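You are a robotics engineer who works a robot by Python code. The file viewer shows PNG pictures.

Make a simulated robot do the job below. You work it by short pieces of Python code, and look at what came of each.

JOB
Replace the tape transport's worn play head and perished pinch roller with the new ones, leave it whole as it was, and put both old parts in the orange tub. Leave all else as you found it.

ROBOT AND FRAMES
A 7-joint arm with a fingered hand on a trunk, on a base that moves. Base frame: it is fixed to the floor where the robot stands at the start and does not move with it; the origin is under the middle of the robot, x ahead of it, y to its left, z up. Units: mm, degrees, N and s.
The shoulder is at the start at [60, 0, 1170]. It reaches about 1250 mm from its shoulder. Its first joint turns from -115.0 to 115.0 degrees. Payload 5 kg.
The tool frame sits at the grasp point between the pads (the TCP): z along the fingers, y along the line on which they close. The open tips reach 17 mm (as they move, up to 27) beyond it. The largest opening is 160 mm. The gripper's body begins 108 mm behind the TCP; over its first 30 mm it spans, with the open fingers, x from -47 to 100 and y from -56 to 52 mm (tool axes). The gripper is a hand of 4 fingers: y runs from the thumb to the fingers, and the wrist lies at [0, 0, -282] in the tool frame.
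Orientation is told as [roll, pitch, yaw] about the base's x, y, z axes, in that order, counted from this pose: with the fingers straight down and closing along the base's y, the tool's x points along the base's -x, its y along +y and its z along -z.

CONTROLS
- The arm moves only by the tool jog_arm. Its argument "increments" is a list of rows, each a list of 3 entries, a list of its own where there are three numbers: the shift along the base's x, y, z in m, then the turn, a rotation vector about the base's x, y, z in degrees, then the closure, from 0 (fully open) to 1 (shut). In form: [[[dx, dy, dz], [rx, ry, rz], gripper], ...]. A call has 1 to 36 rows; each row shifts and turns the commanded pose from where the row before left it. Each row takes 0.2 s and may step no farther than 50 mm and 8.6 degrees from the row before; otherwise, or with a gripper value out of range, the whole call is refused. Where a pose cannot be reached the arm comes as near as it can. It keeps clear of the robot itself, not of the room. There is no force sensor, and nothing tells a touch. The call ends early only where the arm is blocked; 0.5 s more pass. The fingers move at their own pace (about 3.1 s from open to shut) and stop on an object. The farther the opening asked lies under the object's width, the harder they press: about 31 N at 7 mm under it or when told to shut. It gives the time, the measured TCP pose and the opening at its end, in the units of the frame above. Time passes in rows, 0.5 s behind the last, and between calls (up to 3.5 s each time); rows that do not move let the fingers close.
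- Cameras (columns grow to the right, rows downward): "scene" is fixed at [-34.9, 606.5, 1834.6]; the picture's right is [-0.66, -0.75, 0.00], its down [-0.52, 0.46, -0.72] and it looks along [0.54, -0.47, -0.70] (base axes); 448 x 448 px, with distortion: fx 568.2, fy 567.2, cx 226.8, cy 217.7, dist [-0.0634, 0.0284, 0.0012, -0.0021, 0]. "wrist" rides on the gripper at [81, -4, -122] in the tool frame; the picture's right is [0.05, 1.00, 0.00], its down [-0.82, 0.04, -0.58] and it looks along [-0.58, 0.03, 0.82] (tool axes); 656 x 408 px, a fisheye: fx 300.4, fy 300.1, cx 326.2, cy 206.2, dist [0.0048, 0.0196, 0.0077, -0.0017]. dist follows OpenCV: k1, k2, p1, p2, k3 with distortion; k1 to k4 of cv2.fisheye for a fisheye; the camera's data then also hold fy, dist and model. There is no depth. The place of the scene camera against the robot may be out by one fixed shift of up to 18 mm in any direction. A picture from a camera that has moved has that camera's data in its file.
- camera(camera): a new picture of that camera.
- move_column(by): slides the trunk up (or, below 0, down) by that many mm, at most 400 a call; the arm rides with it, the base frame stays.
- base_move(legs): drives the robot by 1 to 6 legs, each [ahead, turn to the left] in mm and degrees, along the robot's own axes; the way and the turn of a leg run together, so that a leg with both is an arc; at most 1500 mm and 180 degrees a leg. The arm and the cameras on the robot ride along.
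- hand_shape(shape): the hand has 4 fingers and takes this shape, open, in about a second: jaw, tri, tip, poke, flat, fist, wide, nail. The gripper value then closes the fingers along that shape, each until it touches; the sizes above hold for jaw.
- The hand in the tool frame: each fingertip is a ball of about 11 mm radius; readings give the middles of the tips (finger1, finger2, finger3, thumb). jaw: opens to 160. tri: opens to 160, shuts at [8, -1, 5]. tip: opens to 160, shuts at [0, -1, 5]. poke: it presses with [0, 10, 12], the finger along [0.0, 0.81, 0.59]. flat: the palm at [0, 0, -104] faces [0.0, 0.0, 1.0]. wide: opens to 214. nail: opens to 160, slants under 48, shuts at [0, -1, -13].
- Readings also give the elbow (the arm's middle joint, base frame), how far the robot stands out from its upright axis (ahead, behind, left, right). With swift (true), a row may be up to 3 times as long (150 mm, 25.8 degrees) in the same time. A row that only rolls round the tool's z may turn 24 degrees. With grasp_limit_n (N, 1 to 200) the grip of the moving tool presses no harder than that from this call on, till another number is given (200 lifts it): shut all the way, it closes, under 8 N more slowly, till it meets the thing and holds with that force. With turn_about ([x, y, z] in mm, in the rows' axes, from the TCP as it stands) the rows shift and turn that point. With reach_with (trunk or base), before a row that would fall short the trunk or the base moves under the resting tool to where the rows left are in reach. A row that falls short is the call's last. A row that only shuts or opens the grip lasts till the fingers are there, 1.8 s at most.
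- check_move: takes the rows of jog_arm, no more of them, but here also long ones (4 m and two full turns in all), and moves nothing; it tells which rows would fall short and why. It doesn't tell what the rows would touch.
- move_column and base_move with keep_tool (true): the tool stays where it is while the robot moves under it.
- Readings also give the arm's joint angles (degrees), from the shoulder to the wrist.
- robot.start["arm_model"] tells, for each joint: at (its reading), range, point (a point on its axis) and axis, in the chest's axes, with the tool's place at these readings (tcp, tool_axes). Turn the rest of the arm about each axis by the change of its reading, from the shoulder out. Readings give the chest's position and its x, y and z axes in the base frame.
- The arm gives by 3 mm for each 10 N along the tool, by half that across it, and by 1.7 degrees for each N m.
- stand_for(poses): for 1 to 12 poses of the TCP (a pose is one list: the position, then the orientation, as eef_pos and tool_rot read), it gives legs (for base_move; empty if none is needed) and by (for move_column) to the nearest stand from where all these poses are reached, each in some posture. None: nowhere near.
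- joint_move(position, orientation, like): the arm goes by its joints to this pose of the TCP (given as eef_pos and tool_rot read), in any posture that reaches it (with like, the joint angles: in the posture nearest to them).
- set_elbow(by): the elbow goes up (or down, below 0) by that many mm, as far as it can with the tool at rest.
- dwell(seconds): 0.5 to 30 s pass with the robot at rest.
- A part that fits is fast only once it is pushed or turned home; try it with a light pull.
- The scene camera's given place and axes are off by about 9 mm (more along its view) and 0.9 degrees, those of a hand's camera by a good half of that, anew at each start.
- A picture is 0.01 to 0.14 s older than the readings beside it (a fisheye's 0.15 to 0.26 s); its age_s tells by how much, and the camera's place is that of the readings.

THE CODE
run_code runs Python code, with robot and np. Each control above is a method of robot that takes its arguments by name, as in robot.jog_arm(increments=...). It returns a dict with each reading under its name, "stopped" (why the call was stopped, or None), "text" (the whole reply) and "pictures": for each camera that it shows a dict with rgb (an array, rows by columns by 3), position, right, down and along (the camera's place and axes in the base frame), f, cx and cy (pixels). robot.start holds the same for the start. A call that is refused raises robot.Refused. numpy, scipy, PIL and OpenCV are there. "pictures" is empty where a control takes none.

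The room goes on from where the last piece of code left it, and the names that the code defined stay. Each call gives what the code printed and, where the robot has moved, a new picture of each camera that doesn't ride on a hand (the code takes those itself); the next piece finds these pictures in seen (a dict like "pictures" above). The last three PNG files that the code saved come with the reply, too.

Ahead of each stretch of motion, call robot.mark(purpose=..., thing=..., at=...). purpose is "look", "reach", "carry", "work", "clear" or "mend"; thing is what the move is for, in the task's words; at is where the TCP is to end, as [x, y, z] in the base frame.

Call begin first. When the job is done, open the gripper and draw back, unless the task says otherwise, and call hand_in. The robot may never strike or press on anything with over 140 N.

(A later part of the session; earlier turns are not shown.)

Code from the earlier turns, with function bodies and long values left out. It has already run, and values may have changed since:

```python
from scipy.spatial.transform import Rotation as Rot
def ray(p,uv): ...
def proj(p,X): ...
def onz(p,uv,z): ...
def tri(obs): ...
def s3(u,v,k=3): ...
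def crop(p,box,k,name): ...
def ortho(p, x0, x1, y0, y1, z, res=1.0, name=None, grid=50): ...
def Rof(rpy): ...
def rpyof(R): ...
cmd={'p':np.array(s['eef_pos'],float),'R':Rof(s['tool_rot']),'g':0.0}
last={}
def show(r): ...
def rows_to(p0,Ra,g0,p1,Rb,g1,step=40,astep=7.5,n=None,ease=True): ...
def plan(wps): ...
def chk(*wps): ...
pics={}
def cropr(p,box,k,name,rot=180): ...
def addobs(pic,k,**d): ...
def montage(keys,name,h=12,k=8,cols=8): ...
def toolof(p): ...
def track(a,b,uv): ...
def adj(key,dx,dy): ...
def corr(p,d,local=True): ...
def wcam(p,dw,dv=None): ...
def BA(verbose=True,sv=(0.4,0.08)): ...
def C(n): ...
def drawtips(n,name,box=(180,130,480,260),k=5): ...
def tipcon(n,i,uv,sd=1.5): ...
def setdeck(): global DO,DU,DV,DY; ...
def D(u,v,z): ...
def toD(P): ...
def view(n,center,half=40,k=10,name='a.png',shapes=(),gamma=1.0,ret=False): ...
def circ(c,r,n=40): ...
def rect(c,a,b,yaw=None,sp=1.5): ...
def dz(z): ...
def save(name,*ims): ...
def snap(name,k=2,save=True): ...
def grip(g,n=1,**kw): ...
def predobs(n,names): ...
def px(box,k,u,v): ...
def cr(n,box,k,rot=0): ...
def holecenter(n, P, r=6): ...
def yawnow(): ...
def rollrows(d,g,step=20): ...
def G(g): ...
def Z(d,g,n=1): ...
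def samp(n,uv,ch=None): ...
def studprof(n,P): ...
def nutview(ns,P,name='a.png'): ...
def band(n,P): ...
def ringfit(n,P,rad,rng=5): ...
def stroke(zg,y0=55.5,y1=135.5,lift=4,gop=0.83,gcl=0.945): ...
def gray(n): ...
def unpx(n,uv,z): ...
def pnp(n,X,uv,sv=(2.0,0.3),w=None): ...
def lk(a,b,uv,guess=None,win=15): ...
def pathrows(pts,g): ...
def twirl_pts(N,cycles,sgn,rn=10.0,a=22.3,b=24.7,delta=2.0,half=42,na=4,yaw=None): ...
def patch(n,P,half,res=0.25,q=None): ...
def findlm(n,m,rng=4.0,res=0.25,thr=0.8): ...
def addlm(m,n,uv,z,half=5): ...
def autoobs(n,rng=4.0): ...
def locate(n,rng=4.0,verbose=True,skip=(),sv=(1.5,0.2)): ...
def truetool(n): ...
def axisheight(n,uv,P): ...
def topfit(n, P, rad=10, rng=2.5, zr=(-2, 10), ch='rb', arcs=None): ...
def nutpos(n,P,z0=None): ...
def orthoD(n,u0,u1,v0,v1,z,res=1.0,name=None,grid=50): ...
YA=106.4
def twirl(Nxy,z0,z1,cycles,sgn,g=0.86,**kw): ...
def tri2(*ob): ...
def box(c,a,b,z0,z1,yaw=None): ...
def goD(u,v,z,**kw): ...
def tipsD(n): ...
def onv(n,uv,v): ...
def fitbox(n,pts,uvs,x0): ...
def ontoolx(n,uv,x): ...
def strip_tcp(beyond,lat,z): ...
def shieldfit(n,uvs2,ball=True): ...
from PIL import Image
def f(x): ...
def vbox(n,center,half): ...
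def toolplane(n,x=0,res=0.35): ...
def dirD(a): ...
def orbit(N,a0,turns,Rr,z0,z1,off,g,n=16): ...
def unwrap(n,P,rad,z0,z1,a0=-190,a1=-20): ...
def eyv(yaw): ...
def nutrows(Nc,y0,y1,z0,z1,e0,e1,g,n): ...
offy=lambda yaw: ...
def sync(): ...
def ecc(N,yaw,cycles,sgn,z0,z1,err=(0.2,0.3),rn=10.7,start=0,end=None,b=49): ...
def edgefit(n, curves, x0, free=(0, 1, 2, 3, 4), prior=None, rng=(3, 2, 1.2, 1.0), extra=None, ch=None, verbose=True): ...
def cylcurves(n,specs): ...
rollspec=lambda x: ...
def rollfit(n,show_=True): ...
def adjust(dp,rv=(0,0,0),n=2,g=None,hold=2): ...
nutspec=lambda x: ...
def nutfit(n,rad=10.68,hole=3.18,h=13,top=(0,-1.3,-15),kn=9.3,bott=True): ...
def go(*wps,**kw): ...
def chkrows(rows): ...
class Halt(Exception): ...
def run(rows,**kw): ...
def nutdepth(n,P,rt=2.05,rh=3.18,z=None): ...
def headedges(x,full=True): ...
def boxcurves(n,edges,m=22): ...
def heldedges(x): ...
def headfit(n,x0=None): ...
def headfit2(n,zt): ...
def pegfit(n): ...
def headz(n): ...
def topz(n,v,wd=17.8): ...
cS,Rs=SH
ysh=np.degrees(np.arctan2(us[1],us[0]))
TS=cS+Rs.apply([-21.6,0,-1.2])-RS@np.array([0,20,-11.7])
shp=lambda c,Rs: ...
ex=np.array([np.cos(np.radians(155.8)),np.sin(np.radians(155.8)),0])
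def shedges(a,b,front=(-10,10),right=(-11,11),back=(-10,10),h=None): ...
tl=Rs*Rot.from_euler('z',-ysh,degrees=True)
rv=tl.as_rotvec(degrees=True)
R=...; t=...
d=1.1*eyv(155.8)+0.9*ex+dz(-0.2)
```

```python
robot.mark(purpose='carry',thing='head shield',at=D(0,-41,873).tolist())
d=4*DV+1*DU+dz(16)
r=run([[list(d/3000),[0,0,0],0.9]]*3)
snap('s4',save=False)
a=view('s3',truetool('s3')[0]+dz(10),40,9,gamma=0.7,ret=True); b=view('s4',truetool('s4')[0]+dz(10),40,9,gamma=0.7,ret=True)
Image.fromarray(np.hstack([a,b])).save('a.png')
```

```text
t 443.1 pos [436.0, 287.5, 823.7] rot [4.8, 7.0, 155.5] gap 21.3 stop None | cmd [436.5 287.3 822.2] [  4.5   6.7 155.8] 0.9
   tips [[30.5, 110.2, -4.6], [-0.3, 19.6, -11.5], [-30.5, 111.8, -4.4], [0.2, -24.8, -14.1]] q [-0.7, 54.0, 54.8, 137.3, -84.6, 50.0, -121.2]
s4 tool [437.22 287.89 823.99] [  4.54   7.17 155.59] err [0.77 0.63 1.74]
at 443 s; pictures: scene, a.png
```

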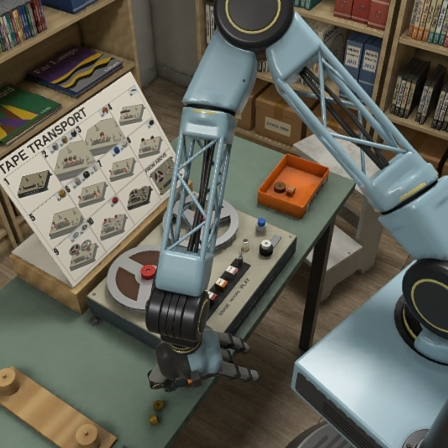

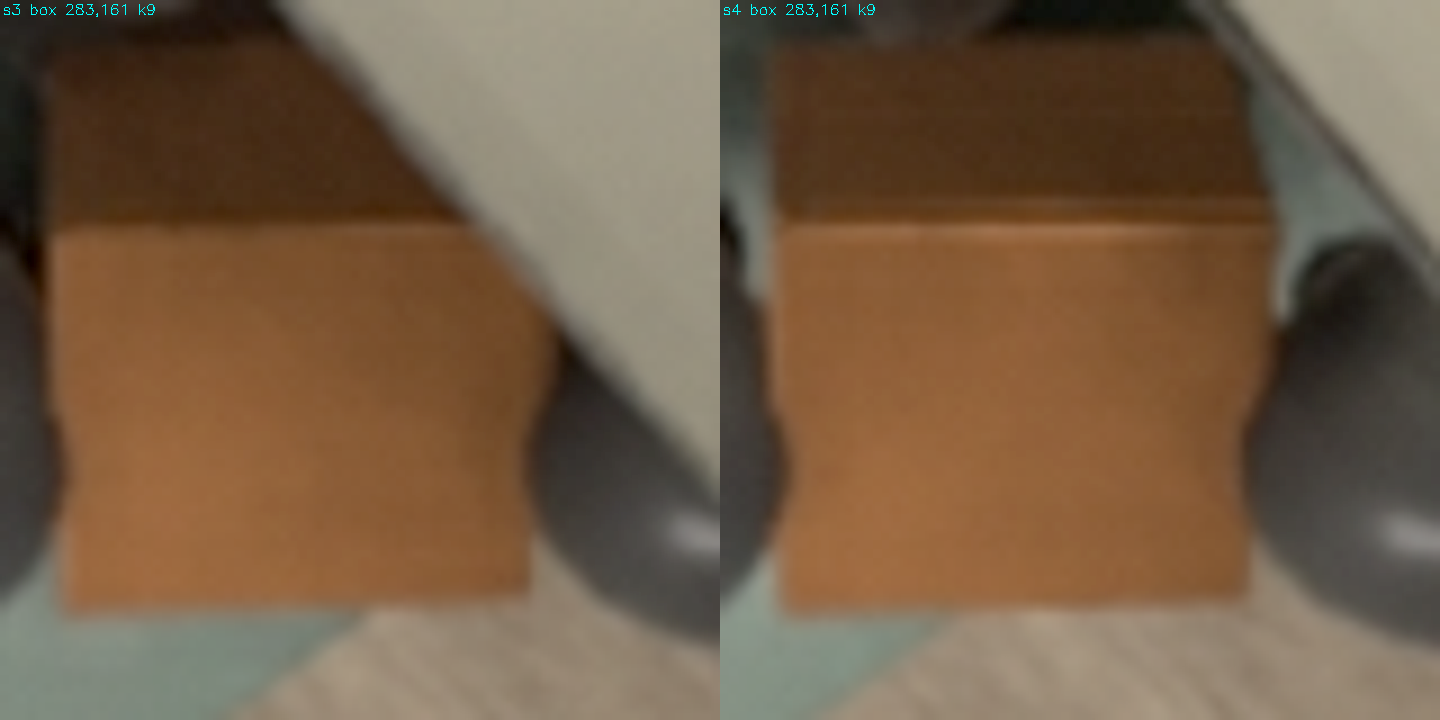

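```python
p0=toD(cmd['p'])
w=[goD(p0[0]+2,p0[1]+2,885,n=3,ease=False),goD(-35,150,922,rot=[4.5,3,140],n=3,ease=False),goD(-1,-41,924,rot=[4.5,0,YA],n=7),goD(-1,-41,895,n=3)]
r=go(*w); run([[[0,0,0.0001],[0,0,0],0.9],[[0,0,-0.0001],[0,0,0],0.9]])
snap('s5'); locate('s5',rng=4); print(tipsD('s5'))
def shheld(x):
    a,b,h=x[6],x[7],19
    return [((-11,-b/2,0),(11,-b/2,0)),((-11,b/2,0),(11,b/2,0)),((a/2,-10.5,0),(a/2,-6,0)),((-a/2,-10.5,0),(-a/2,-6,0)),((a/2,7,0),(a/2,10.5,0)),((-a/2,7,0),(-a/2,10.5,0)),((-11,-b/2,-h),(11,-b/2,-h)),((a/2,-b/2,-1.5),(a/2,-b/2,-17.5)),((-a/2,-b/2,-1.5),(-a/2,-b/2,-17.5))]
def shfit(n,zt=14.1,x0=None):
    t,R=truetool(n); c=t+R@np.array([0,-2,-zt])
    x=edgefit(n,boxcurves(n,shheld,m=14),[*c,0,0,rpyof(R)[2]-90,24.26,23.5] if x0 is None else x0,free=(0,1,3,4,5,6,7),rng=(3,2,1.2,1),verbose=False)
    Rm=Rot.from_rotvec([x[3],x[4],0],degrees=True); bot=x[:3]+Rm.apply([0,0,-19]); tl=np.array([x[3],x[4],0])
    print(n,'top',np.round(toD(x[:3]),2),'tilt(u,v)',np.round([tl@DU,tl@DV],2),'yaw-DY %.2f'%(x[5]-DY),'size',np.round(x[6:],2),'bottom',np.round(toD(bot),2),'in tool',np.round(R.T@(x[:3]-t),2))
    return x,bot
shfit('h3',x0=[*D(1.42,-40.7,887.2),0,0,DY,24.26,23.5])
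x,bot=shfit('s5')
view('s5',truetool('s5')[0]+dz(2),50,9,'a.png',shapes=[c[0] for c in boxcurves('s5',shheld)(x)]+box(D(0,-41,0),21.6,17.8,865.5,885.5)[:2],gamma=0.7)
```

```text
t 447.2 pos [562.6, 82.5, 895.5] rot [4.7, 0.5, 106.5] gap 21.2 stop None | cmd [560.6  82.5 895. ] [  4.5   0.  106.4] 0.9
   tips [[30.5, 110.2, -4.6], [-0.3, 19.6, -11.5], [-30.5, 111.8, -4.4], [0.2, -24.8, -14.1]] q [38.7, 44.2, 59.2, 133.9, -60.8, 44.2, -128.9]
t 447.8 pos [561.1, 83.8, 895.1] rot [4.6, 0.5, 106.5] gap 21.2 stop None | cmd [560.6  82.5 895. ] [  4.5   0.  106.4] 0.9
   tips [[30.5, 110.2, -4.6], [-0.3, 19.6, -11.5], [-30.5, 111.8, -4.4], [0.2, -24.8, -14.1]] q [38.6, 44.2, 59.2, 134.0, -60.9, 44.2, -128.7]
s5 tool [561.74  82.49 895.72] [  4.64   0.53 106.54] err [1.12 0.03 0.72]
s5 9 marks rms 0.08 true tcp [562.07  81.8  896.29] [  4.63   0.47 106.52] true-cmd [ 1.45 -0.66  1.29]
[[-18.4, -41.7, 909.3], [26.1, -42.0, 908.3]]
h3 top [  1.44 -40.51 887.2 ] tilt(u,v) [-0.85  0.12] yaw-DY -0.07 size [24.3  23.88] bottom [  1.4  -40.79 868.2 ] in tool [ -1.05  -2.06 -15.55]
s5 top [  3.54 -41.49 910.18] tilt(u,v) [-0.54 -1.1 ] yaw-DY 0.11 size [24.49 25.46] bottom [  3.91 -41.66 891.18] in tool [ -0.43  -2.2  -14.12]
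at 448 s; pictures: scene, s5.png, a.png
```

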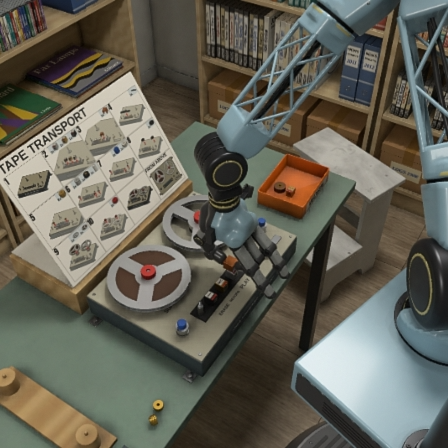

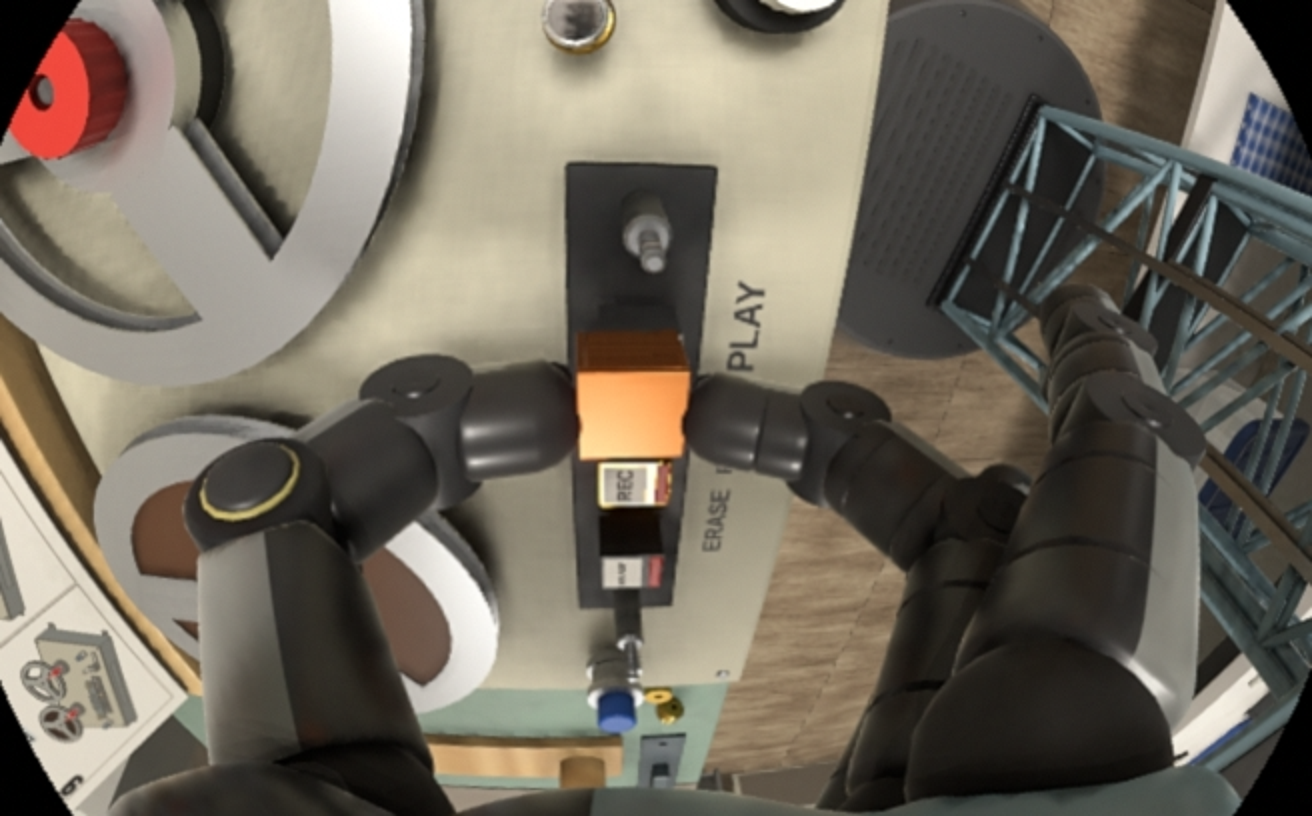

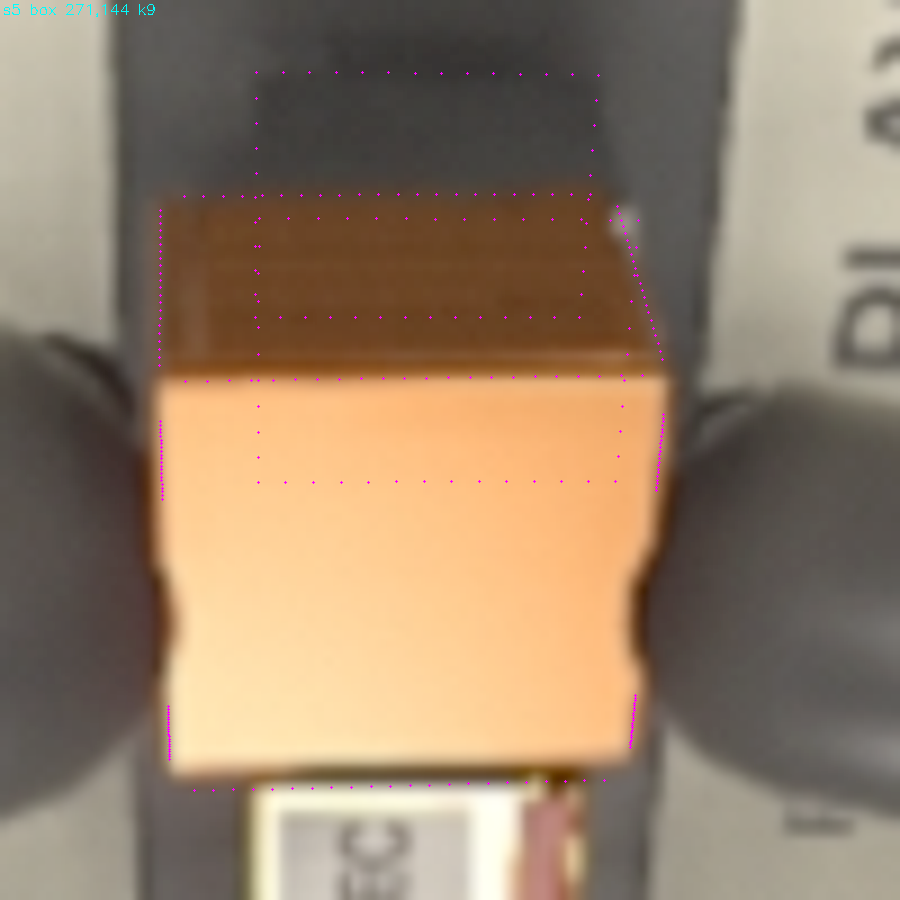

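```python
def shfit(n,zt=14.1,x0=None,xy=(0.6,-2.2),rng=(1.2,1,0.8),tilt=(0,0)):
    t,R=truetool(n); c=t+R@np.array([xy[0],xy[1],-zt])
    x=edgefit(n,boxcurves(n,shheld,m=14),[*c,*tilt,rpyof(R)[2]-90,24.4,23.8] if x0 is None else x0,free=(0,1,3,4,5,6,7),rng=rng,verbose=False)
    Rm=Rot.from_rotvec([x[3],x[4],0],degrees=True); bot=x[:3]+Rm.apply([0,0,-19]); tl=np.array([x[3],x[4],0])
    print(n,'top',np.round(toD(x[:3]),2),'tilt(u,v)',np.round([tl@DU,tl@DV],2),'yaw-DY %.2f'%(x[5]-DY),'size',np.round(x[6:],2),'bottom',np.round(toD(bot),2),'in tool',np.round(R.T@(x[:3]-t),2))
    return x,bot
shfit('s4',tilt=rv[:2])
x,bot=shfit('s5'); shfit('s5',zt=15,xy=(1.2,-2.2))
view('s5',truetool('s5')[0]+dz(2),50,9,'a.png',shapes=[c[0] for c in boxcurves('s5',shheld)(x)],gamma=0.7)
```

```text
s4 top [-60.62 194.22 837.83] tilt(u,v) [-4.26 -6.13] yaw-DY 49.19 size [24.82 24.08] bottom [-58.59 192.81 819.  ] in tool [  0.37  -2.2  -14.13]
s5 top [  3.53 -42.2  910.17] tilt(u,v) [-0.57 -0.82] yaw-DY 0.25 size [24.52 24.03] bottom [  3.8  -42.38 891.17] in tool [  0.28  -2.19 -14.1 ]
s5 top [  3.61 -42.84 911.07] tilt(u,v) [-0.32 -1.01] yaw-DY 0.20 size [24.3  23.77] bottom [  3.94 -42.94 892.07] in tool [  0.93  -2.19 -15.  ]
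at 448 s; pictures: a.png
```

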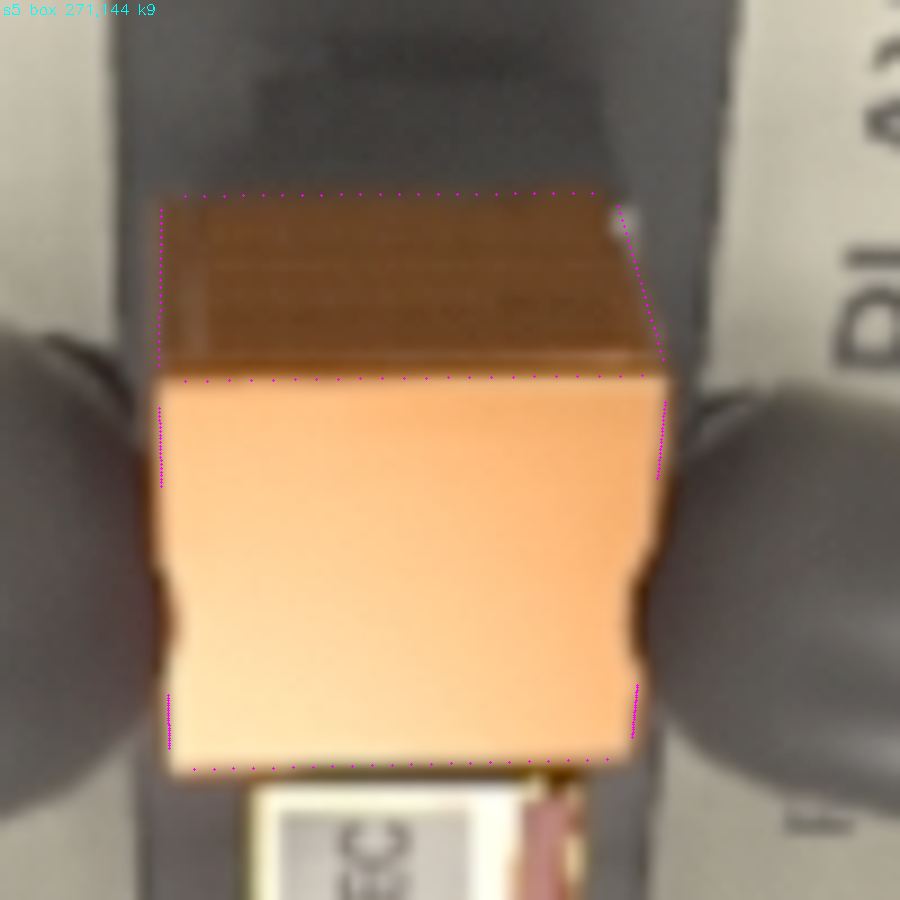

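```python
d=-1.9*DU+1.7*DV+dz(-3.5)
hold=lambda g,n=2:[[[0,0,0.0001*(-1)**i],[0,0,0],float(g)] for i in range(n)]
r=run([[list(d/2000),[0,0,0],0.9]]*2+hold(0.9))
snap('s6',save=False); locate('s6',rng=3); x,bot=shfit('s6',zt=14.6)
view('s6',truetool('s6')[0]+dz(2),50,9,'a.png',shapes=[c[0] for c in boxcurves('s6',shheld)(x)],gamma=0.7)
```

```text
t 448.9 pos [559.5, 82.9, 891.5] rot [4.7, 0.4, 106.4] gap 21.2 stop None | cmd [558.3  83.6 891.5] [  4.5   0.  106.4] 0.9
   tips [[30.5, 110.2, -4.6], [-0.3, 19.6, -11.5], [-30.5, 111.8, -4.4], [0.2, -24.8, -14.1]] q [38.2, 44.3, 58.7, 134.3, -61.4, 43.8, -128.1]
s6 tool [558.85  81.81 892.89] [  4.74   0.5  106.53] err [ 0.53 -1.75  1.39]
s6 9 marks rms 0.12 true tcp [559.23  82.87 893.8 ] [  4.63   0.48 106.52] true-cmd [ 0.91 -0.69  2.3 ]
s6 top [  1.17 -40.74 908.18] tilt(u,v) [ 0.1  -0.93] yaw-DY 0.19 size [24.34 23.72] bottom [  1.48 -40.7  889.18] in tool [  0.65  -2.22 -14.6 ]
at 449 s; pictures: scene, a.png
```

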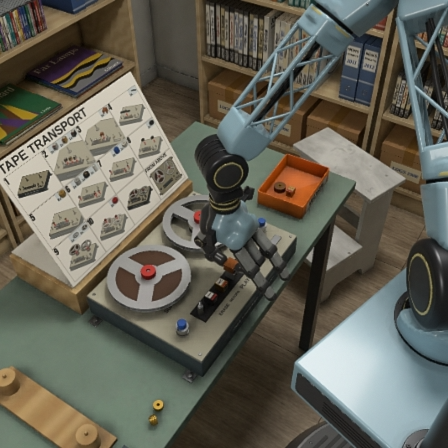

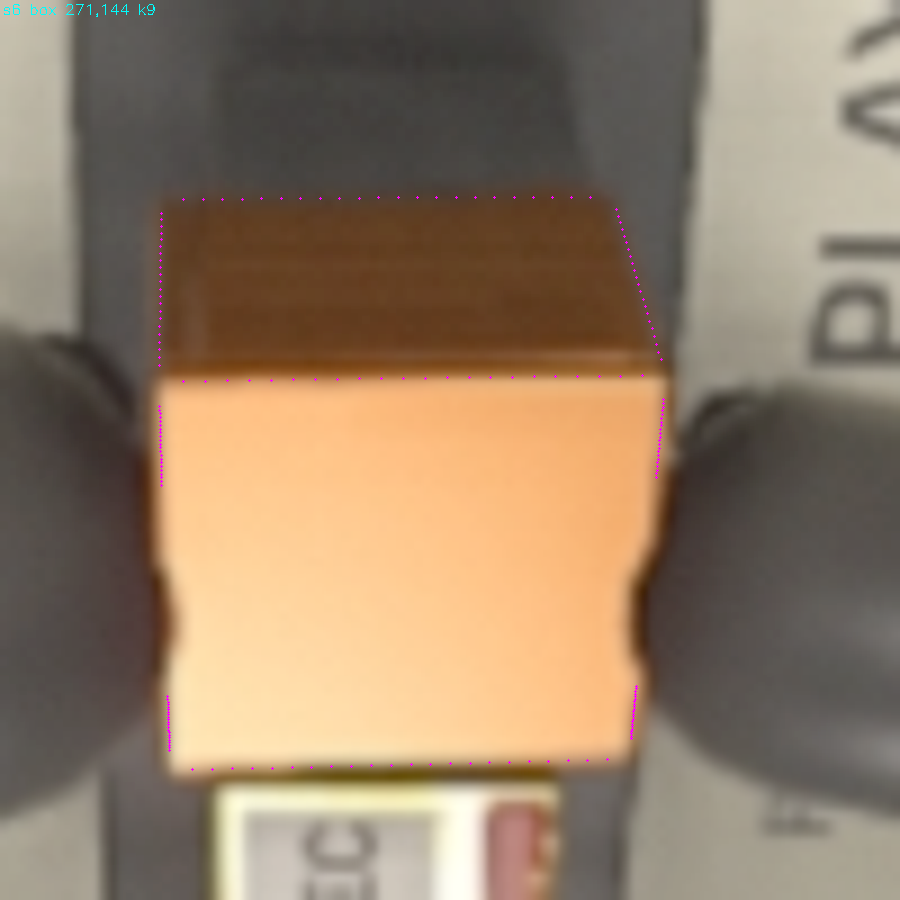

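```python
d=0.5*DU-0.2*DV+dz(-2)
r=run([[list(d/1000),[0,0,0],0.9]]+Z(-4,0.9,2)+hold(0.9))
snap('s7',save=False); locate('s7',rng=3); x,bot=shfit('s7',zt=14.6)
view('s7',truetool('s7')[0]+dz(2),50,9,'a.png',shapes=[c[0] for c in boxcurves('s7',shheld)(x)],gamma=0.7)
```

```text
t 450.0 pos [559.5, 84.1, 886.3] rot [4.6, 0.5, 106.5] gap 21.2 stop None | cmd [558.9  83.5 885.5] [  4.5   0.  106.4] 0.9
   tips [[30.5, 110.2, -4.6], [-0.3, 19.6, -11.5], [-30.5, 111.8, -4.4], [0.2, -24.8, -14.1]] q [37.6, 44.8, 57.9, 134.3, -62.2, 43.3, -127.5]
s7 tool [558.48  82.72 887.77] [  4.53   0.4  106.39] err [-0.37 -0.79  2.27]
s7 8 marks rms 0.08 true tcp [559.13  82.98 886.81] [  4.6    0.39 106.49] true-cmd [ 0.28 -0.53  1.31]
s7 top [  1.05 -40.61 901.19] tilt(u,v) [ 0.25 -0.94] yaw-DY 0.20 size [24.42 23.78] bottom [  1.36 -40.52 882.19] in tool [  0.63  -2.17 -14.6 ]
at 450 s; pictures: scene, a.png
```

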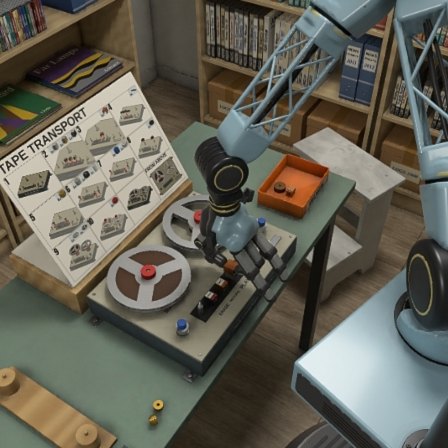

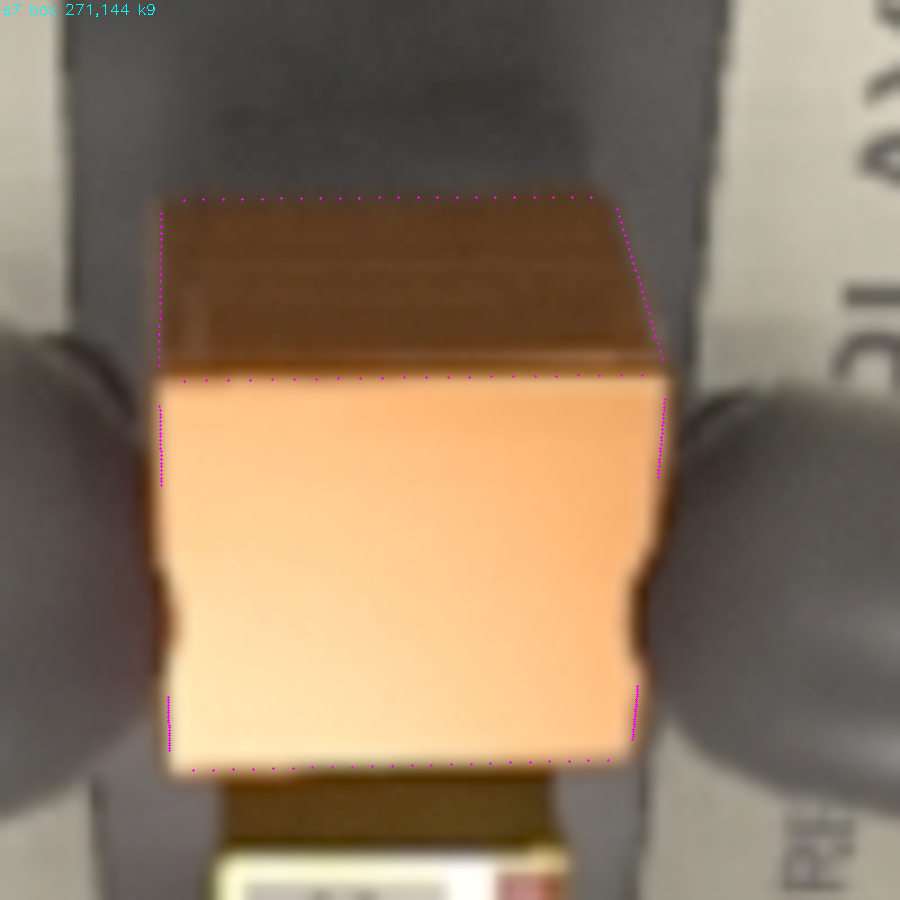

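```python
d=0.3*DU-0.3*DV+dz(-3)
r=run([[list(d/1000),[0,0,0],0.9]]+Z(-11.3,0.9,4)+hold(0.9))
snap('s8',save=False); locate('s8',rng=3); x,bot=shfit('s8',zt=14.6,rng=(2.5,1.5,1,0.8))
def shz(n):
    def ed(x):
        b=x[7]/2; return [((-10,-b,0),(10,-b,0)),((-10,b,0),(10,b,0))]
    x=edgefit(n,boxcurves(n,ed),[*D(1.4,-40.85,887.2),0,0,DY,24.3,23.6],free=(2,7),rng=(3,2,1.2,1),verbose=False); print(n,'shield top z if on the seat line %.2f'%x[2],'width %.2f'%x[7]); return x[2]
for n in('h1','h2','h3','s8'): shz(n)
view('s8',truetool('s8')[0]+dz(8),50,9,'a.png',shapes=box(D(1.4,-40.85,0),24.3,23.6,868.2,887.2),gamma=0.7)
```

```text
t 451.6 pos [558.3, 83.4, 871.7] rot [4.7, 0.5, 106.4] gap 21.2 stop None | cmd [559.2  83.3 871.2] [  4.5   0.  106.4] 0.9
   tips [[30.5, 110.2, -4.6], [-0.3, 19.6, -11.5], [-30.5, 111.8, -4.4], [0.2, -24.8, -14.1]] q [36.7, 46.5, 56.4, 134.2, -65.0, 42.8, -125.5]
s8 tool [559.    82.93 873.13] [  4.66   0.38 106.48] err [-0.22 -0.38  1.93]
s8 9 marks rms 0.09 true tcp [558.9   82.66 872.45] [  4.63   0.47 106.52] true-cmd [-0.33 -0.65  1.25]
s8 top [  0.75 -40.8  886.83] tilt(u,v) [ 0.5  -0.63] yaw-DY 0.35 size [24.55 23.82] bottom [  0.96 -40.63 867.84] in tool [  0.6   -2.17 -14.6 ]
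h1 shield top z if on the seat line 888.24 width 23.28
h2 shield top z if on the seat line 887.12 width 23.53
h3 shield top z if on the seat line 887.63 width 23.54
s8 shield top z if on the seat line 886.91 width 23.95
at 452 s; pictures: scene, a.png
```

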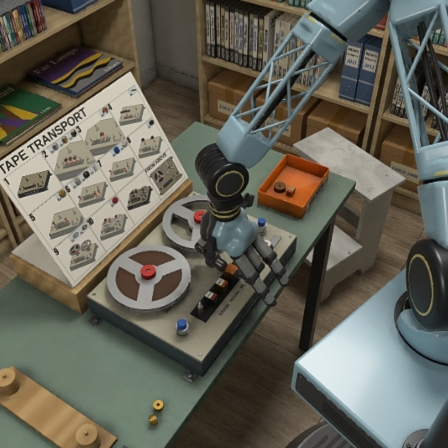

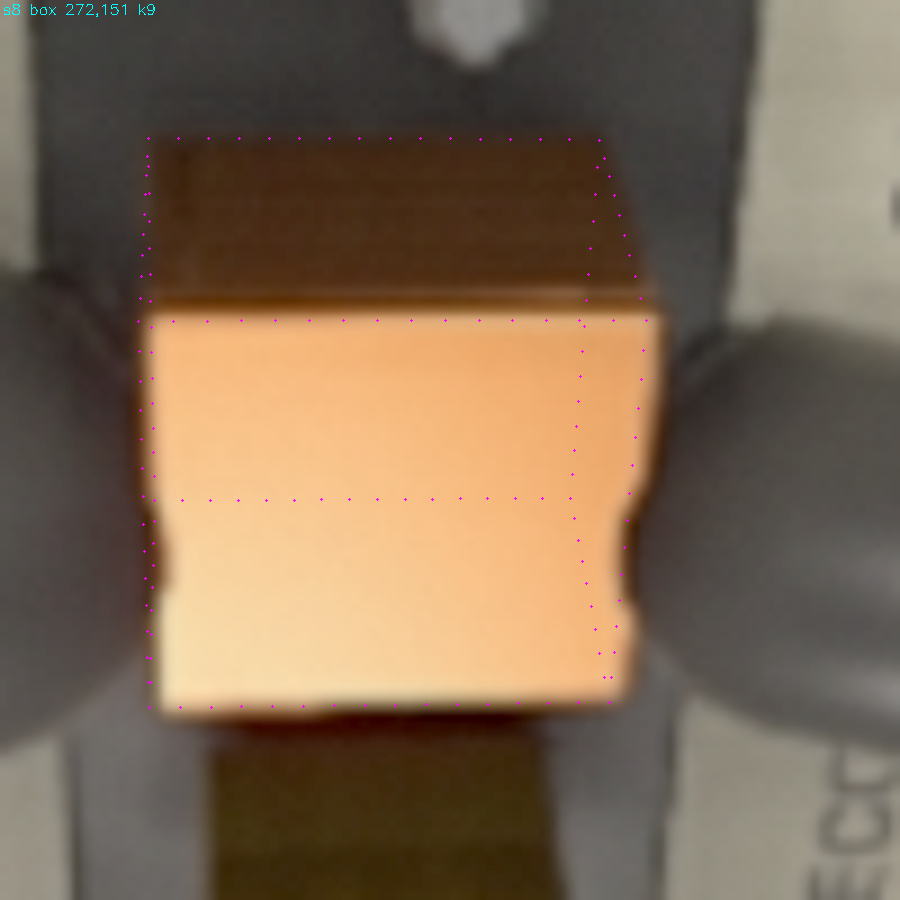

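```python
robot.mark(purpose='work',thing='head shield',at=D(-2,-41,870).tolist())
d=0.5*DU+dz(-1.0)
r=run([[list(d/1000),[0,0,0],0.95]]+hold(0.95,2)+Z(-4.5,0.95,3)+hold(0.95),grasp_limit_n=20)
snap('s9',save=False); locate('s9',rng=3); shz('s9'); print(tipsD('s9'))
view('s9',truetool('s9')[0]+dz(8),50,9,'a.png',shapes=box(D(1.4,-40.85,0),24.3,23.6,868.2,887.2),gamma=0.7)
```

```text
t 453.4 pos [561.1, 83.4, 868.0] rot [4.4, 0.5, 106.5] gap 19.1 stop None | cmd [559.7  83.4 865.7] [  4.5   0.  106.4] 0.95
   tips [[30.3, 95.3, 5.3], [0.2, 18.2, -12.8], [-30.4, 105.3, 0.6], [0.3, -22.0, -15.4]] q [36.2, 46.7, 55.9, 134.1, -65.7, 42.4, -125.0]
s9 tool [560.99  84.21 869.18] [  4.23   0.42 106.48] err [1.28 0.76 3.48]
s9 9 marks rms 0.10 true tcp [560.62  83.23 869.12] [  4.33   0.47 106.53] true-cmd [ 0.91 -0.21  3.42]
s9 shield top z if on the seat line 886.62 width 23.68
[[-18.0, -40.4, 883.3], [22.3, -40.4, 882.8]]
at 453 s; pictures: scene, a.png
```

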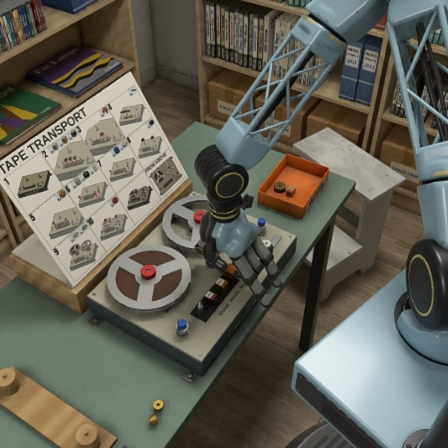

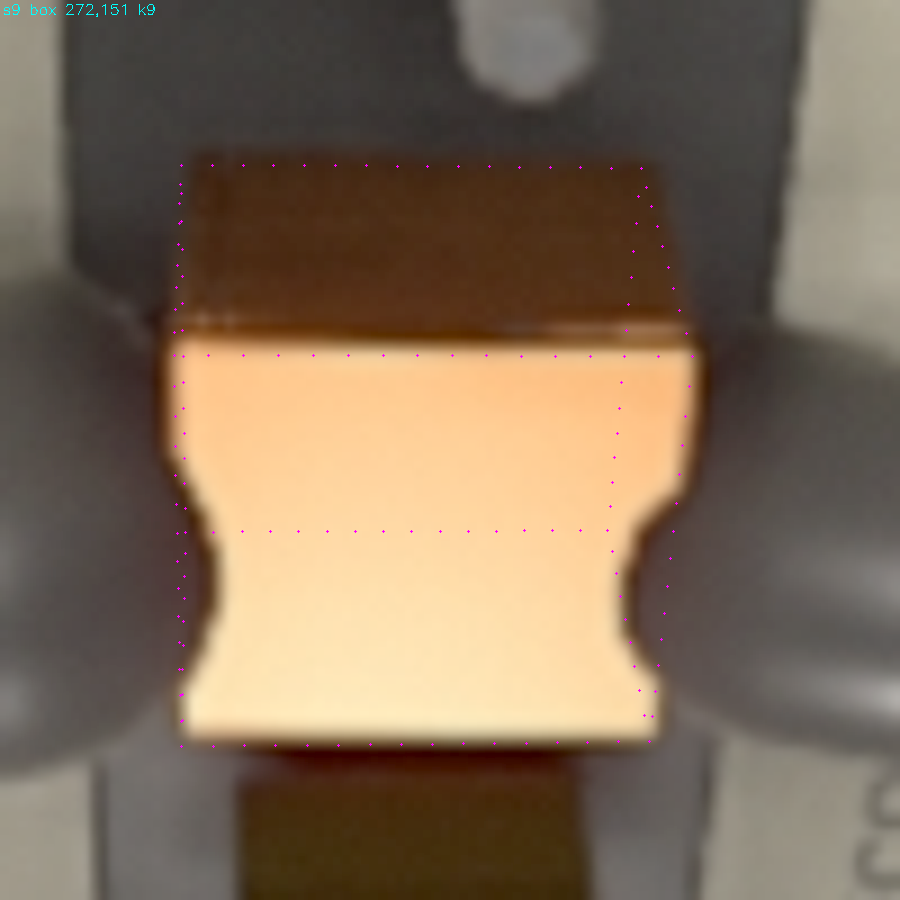

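```python
r=run(Z(5.3,0.95,2)+hold(0.95))
snap('s10',save=False); locate('s10',rng=3); shz('s10'); print(tipsD('s10'))
view('s10',truetool('s10')[0]+dz(8),50,9,'a.png',shapes=box(D(1.4,-40.85,0),24.3,23.6,868.2,887.2),gamma=0.7)
```

```text
t 454.3 pos [559.6, 84.4, 870.4] rot [4.6, 0.5, 106.4] gap 17.6 stop None | cmd [559.7  83.4 871. ] [  4.5   0.  106.4] 0.95
   tips [[30.3, 95.3, 5.3], [-0.5, 17.0, -11.9], [-30.4, 105.3, 0.6], [-0.1, -22.0, -14.1]] q [36.4, 46.5, 56.3, 134.1, -65.1, 42.7, -125.5]
s10 tool [559.66  83.31 871.31] [  4.56   0.45 106.54] err [-0.05 -0.14  0.31]
s10 9 marks rms 0.13 true tcp [560.27  83.23 871.69] [  4.52   0.48 106.53] true-cmd [ 0.56 -0.21  0.69]
s10 shield top z if on the seat line 887.34 width 23.69
[[-17.1, -39.6, 884.9], [21.9, -39.9, 884.0]]
at 454 s; pictures: scene, a.png
```

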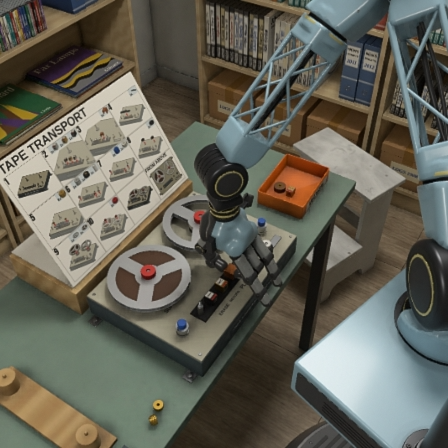

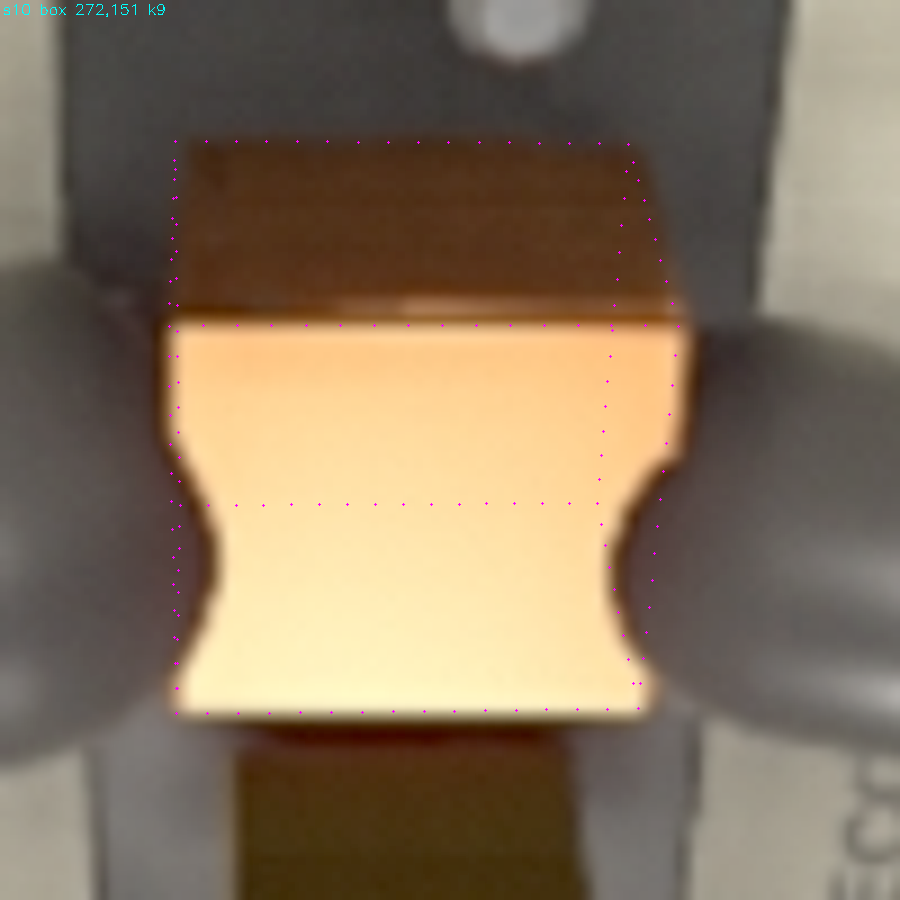

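```python
r=run(Z(2.5,0.95,1)+hold(0.95))
snap('s11',save=False); locate('s11',rng=3); shz('s11'); print(tipsD('s11'))
for n in('h4','h5'): locate(n,rng=3); shz(n); print(pics[n]['cmd'])
view('s11',truetool('s11')[0]+dz(8),50,9,'a.png',shapes=box(D(1.4,-40.85,0),24.3,23.6,868.2,887.2),gamma=0.7)
```

```text
t 455.0 pos [560.3, 84.2, 873.1] rot [4.6, 0.5, 106.5] gap 17.5 stop None | cmd [559.7  83.4 873.5] [  4.5   0.  106.4] 0.95
   tips [[30.3, 95.3, 5.3], [-0.5, 17.0, -11.9], [-30.4, 105.3, 0.6], [-0.1, -22.0, -14.1]] q [36.6, 46.3, 56.5, 134.1, -64.7, 42.9, -125.7]
s11 tool [561.12  84.75 873.73] [  4.64   0.52 106.49] err [1.41 1.3  0.23]
s11 9 marks rms 0.15 true tcp [560.02  83.78 873.73] [  4.54   0.55 106.53] true-cmd [0.32 0.34 0.23]
s11 shield top z if on the seat line 643.46 width -263.79
[[-17.2, -39.0, 886.9], [21.8, -39.3, 886.0]]
h4 9 marks rms 0.11 true tcp [561.05  82.48 871.3 ] [  3.91   0.23 106.57] true-cmd [-0.48 -0.46 -1.6 ]
h4 shield top z if on the seat line 889.10 width 23.20
[561.52553053  82.93654579 872.9       ]
h5 9 marks rms 0.08 true tcp [561.58  82.56 877.83] [  3.89   0.21 106.52] true-cmd [ 0.06 -0.37 -3.07]
h5 shield top z if on the seat line 887.20 width 23.60
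[561.52553053  82.93654579 880.9       ]
at 455 s; pictures: scene, a.png
```

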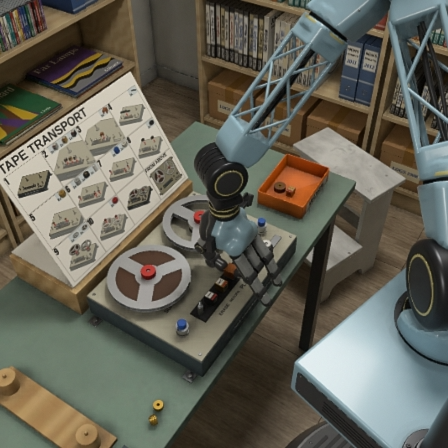

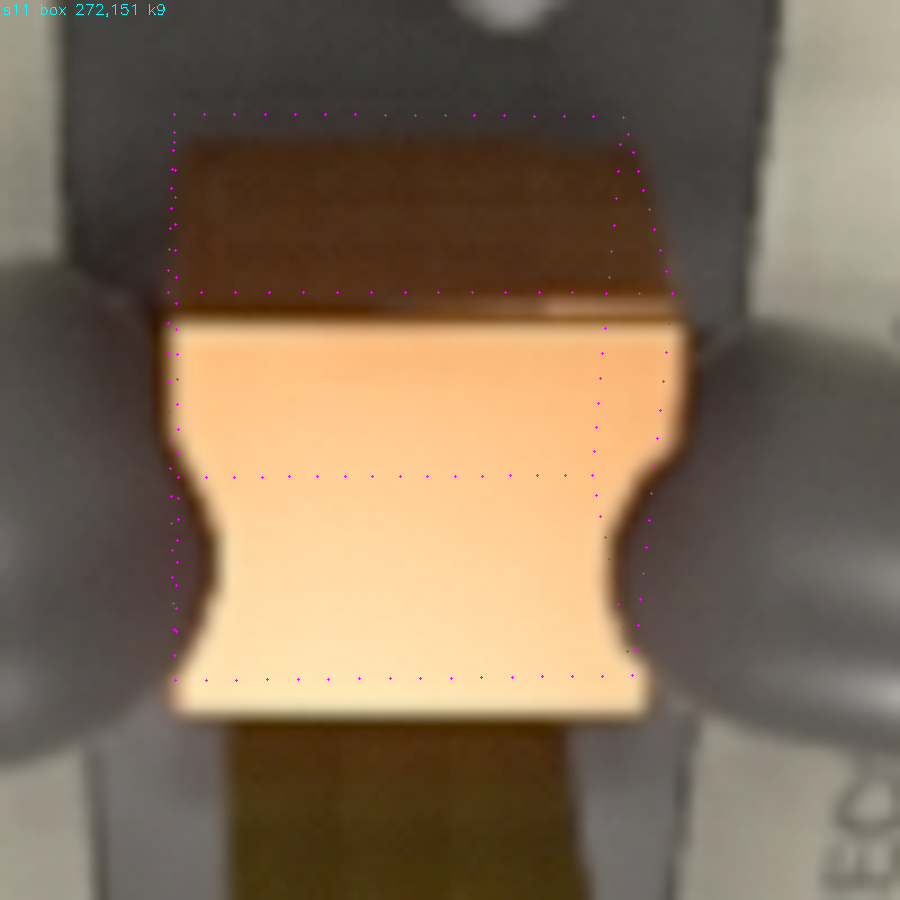

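```python
sb=box(D(1.4,-40.7,0),24.3,23.6,868.2,887.2)
Image.fromarray(np.hstack([view(n,D(1.4,-41,882),(34,40),7,shapes=sb,gamma=0.7,ret=True) for n in('h3','h4','h5')])).save('a.png')
for n in('h3','h4','h5'): print(n,pics[n]['cmd'],truetool(n)[0],pics[n]['tips'][1],pics[n]['tips'][3])
```

```text
h3 [560.41826714  82.09157965 873.2       ] [560.15246531  81.64568611 871.82893138] [-0.2, 27.7, -12.1] [0.3, -29.9, -13.7]
h4 [561.52553053  82.93654579 872.9       ] [561.04645019  82.47969823 871.2975327 ] [0.0, 20.1, -11.4] [0.6, -23.2, -14.9]
h5 [561.52553053  82.93654579 880.9       ] [561.58461559  82.56495188 877.83287667] [0.4, 18.4, -11.8] [-0.3, -22.9, -13.9]
at 455 s; pictures: a.png
```

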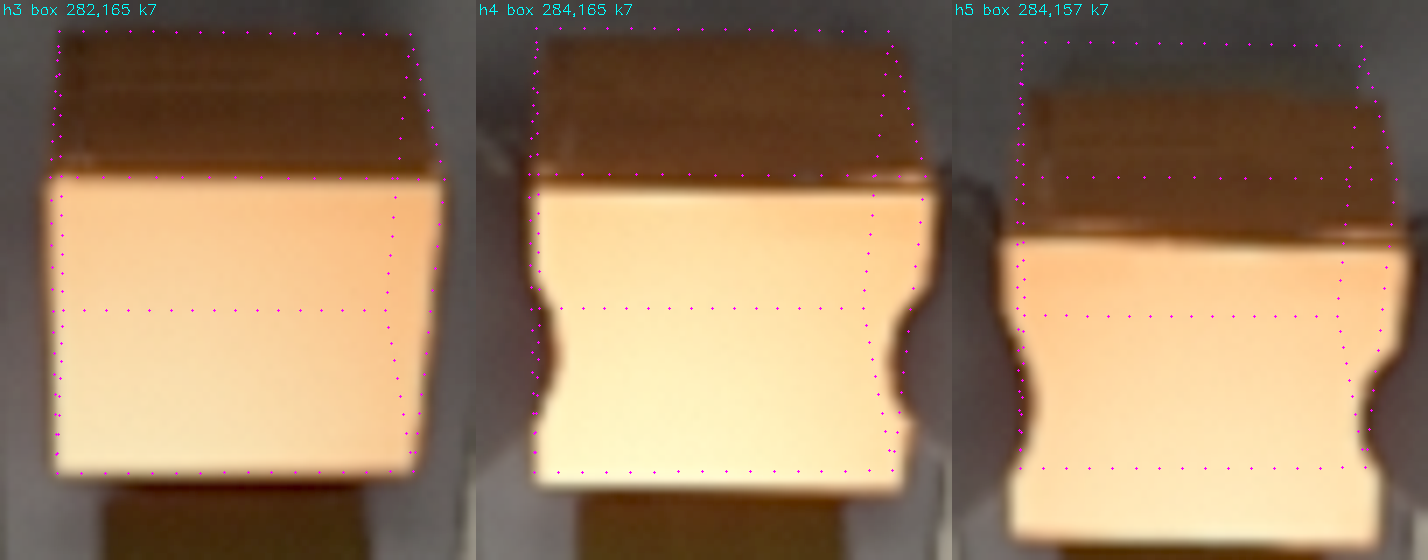

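```python
r=run(Z(-4.0,0.95,2)+G(0.8)+Z(20,0.8,3))
snap('s12',save=False); locate('s12',rng=3); shz('s12')
r=go(goD(-1.0,-40.8,889,rot=[3,0,YA],g=0.99,gnow=True,n=4,ease=False))
r=run(Z(-12,0.99,4)+hold(0.99,1))
snap('s13',save=False); locate('s13',rng=3); print(tipsD('s13'))
robot.mark(purpose='clear',thing='head shield',at=D(-1,-41,905).tolist())
r=run(Z(12,0.99,2)+Z(16,0.85,2)+hold(0.85))
snap('s14'); locate('s14',rng=3); shz('s14')
Image.fromarray(np.hstack([view(n,D(1.4,-41,882),(34,40),7,shapes=sb,gamma=0.7,ret=True) for n in('h2','s12','s14')])).save('a.png')
```

```text
t 457.7 pos [558.8, 82.7, 889.6] rot [4.6, 0.5, 106.4] gap 32.7 stop None | cmd [559.7  83.4 889.5] [  4.5   0.  106.4] 0.8
   tips [[29.9, 123.2, -12.9], [0.1, 26.9, -11.6], [-29.5, 126.0, -14.7], [0.0, -28.9, -13.8]] q [38.2, 44.8, 58.6, 134.2, -62.0, 43.8, -127.7]
s12 tool [560.34  81.69 890.91] [  4.68   0.47 106.38] err [ 0.63 -1.75  1.41]
s12 8 marks rms 0.13 true tcp [559.3   82.46 891.02] [  4.57   0.45 106.47] true-cmd [-0.41 -0.99  1.52]
s12 shield top z if on the seat line 885.94 width 23.89
t 459.0 pos [560.9, 81.8, 890.3] rot [3.3, 0.2, 106.5] gap 6.3 stop None | cmd [560.6  82.7 889. ] [  3.    0.  106.4] 0.99
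   tips [[30.2, 121.8, -11.9], [0.8, 11.5, -12.7], [-29.5, 126.0, -14.7], [0.3, -17.5, -13.4]] q [38.6, 44.2, 58.4, 135.0, -63.4, 42.2, -126.8]
t 460.7 pos [561.5, 83.0, 881.9] rot [2.8, 0.2, 106.5] gap 0.0 stop None | cmd [560.6  82.7 877.1] [  3.    0.  106.4] 0.99
   tips [[30.3, 107.7, -1.2], [0.4, 6.4, -13.7], [-30.4, 102.6, 1.6], [-0.2, -11.3, -15.8]] q [37.6, 44.6, 57.2, 135.1, -65.1, 41.1, -125.4]
s13 tool [561.    82.83 881.82] [  2.74   0.17 106.45] err [0.44 0.17 4.72]
s13 8 marks rms 0.11 true tcp [561.3   82.76 882.74] [  2.76   0.16 106.47] true-cmd [0.74 0.1  5.64]
[[-6.0, -41.3, 896.7], [11.8, -40.6, 898.0]]
t 462.2 pos [560.4, 83.1, 906.2] rot [3.1, 0.2, 106.4] gap 22.6 stop None | cmd [560.6  82.7 905.1] [  3.    0.  106.4] 0.85
   tips [[29.6, 125.2, -15.2], [0.0, 22.6, -10.6], [-29.9, 124.0, -14.2], [-1.0, -23.7, -13.2]] q [40.0, 42.6, 60.5, 135.0, -60.8, 43.0, -128.7]
s14 tool [561.23  83.18 905.93] [  3.04   0.27 106.4 ] err [0.66 0.52 0.83]
s14 10 marks rms 0.08 true tcp [561.35  82.03 907.2 ] [  3.05   0.17 106.47] true-cmd [ 0.79 -0.62  2.1 ]
s14 shield top z if on the seat line 886.13 width 23.72
at 462 s; pictures: scene, s14.png, a.png
```

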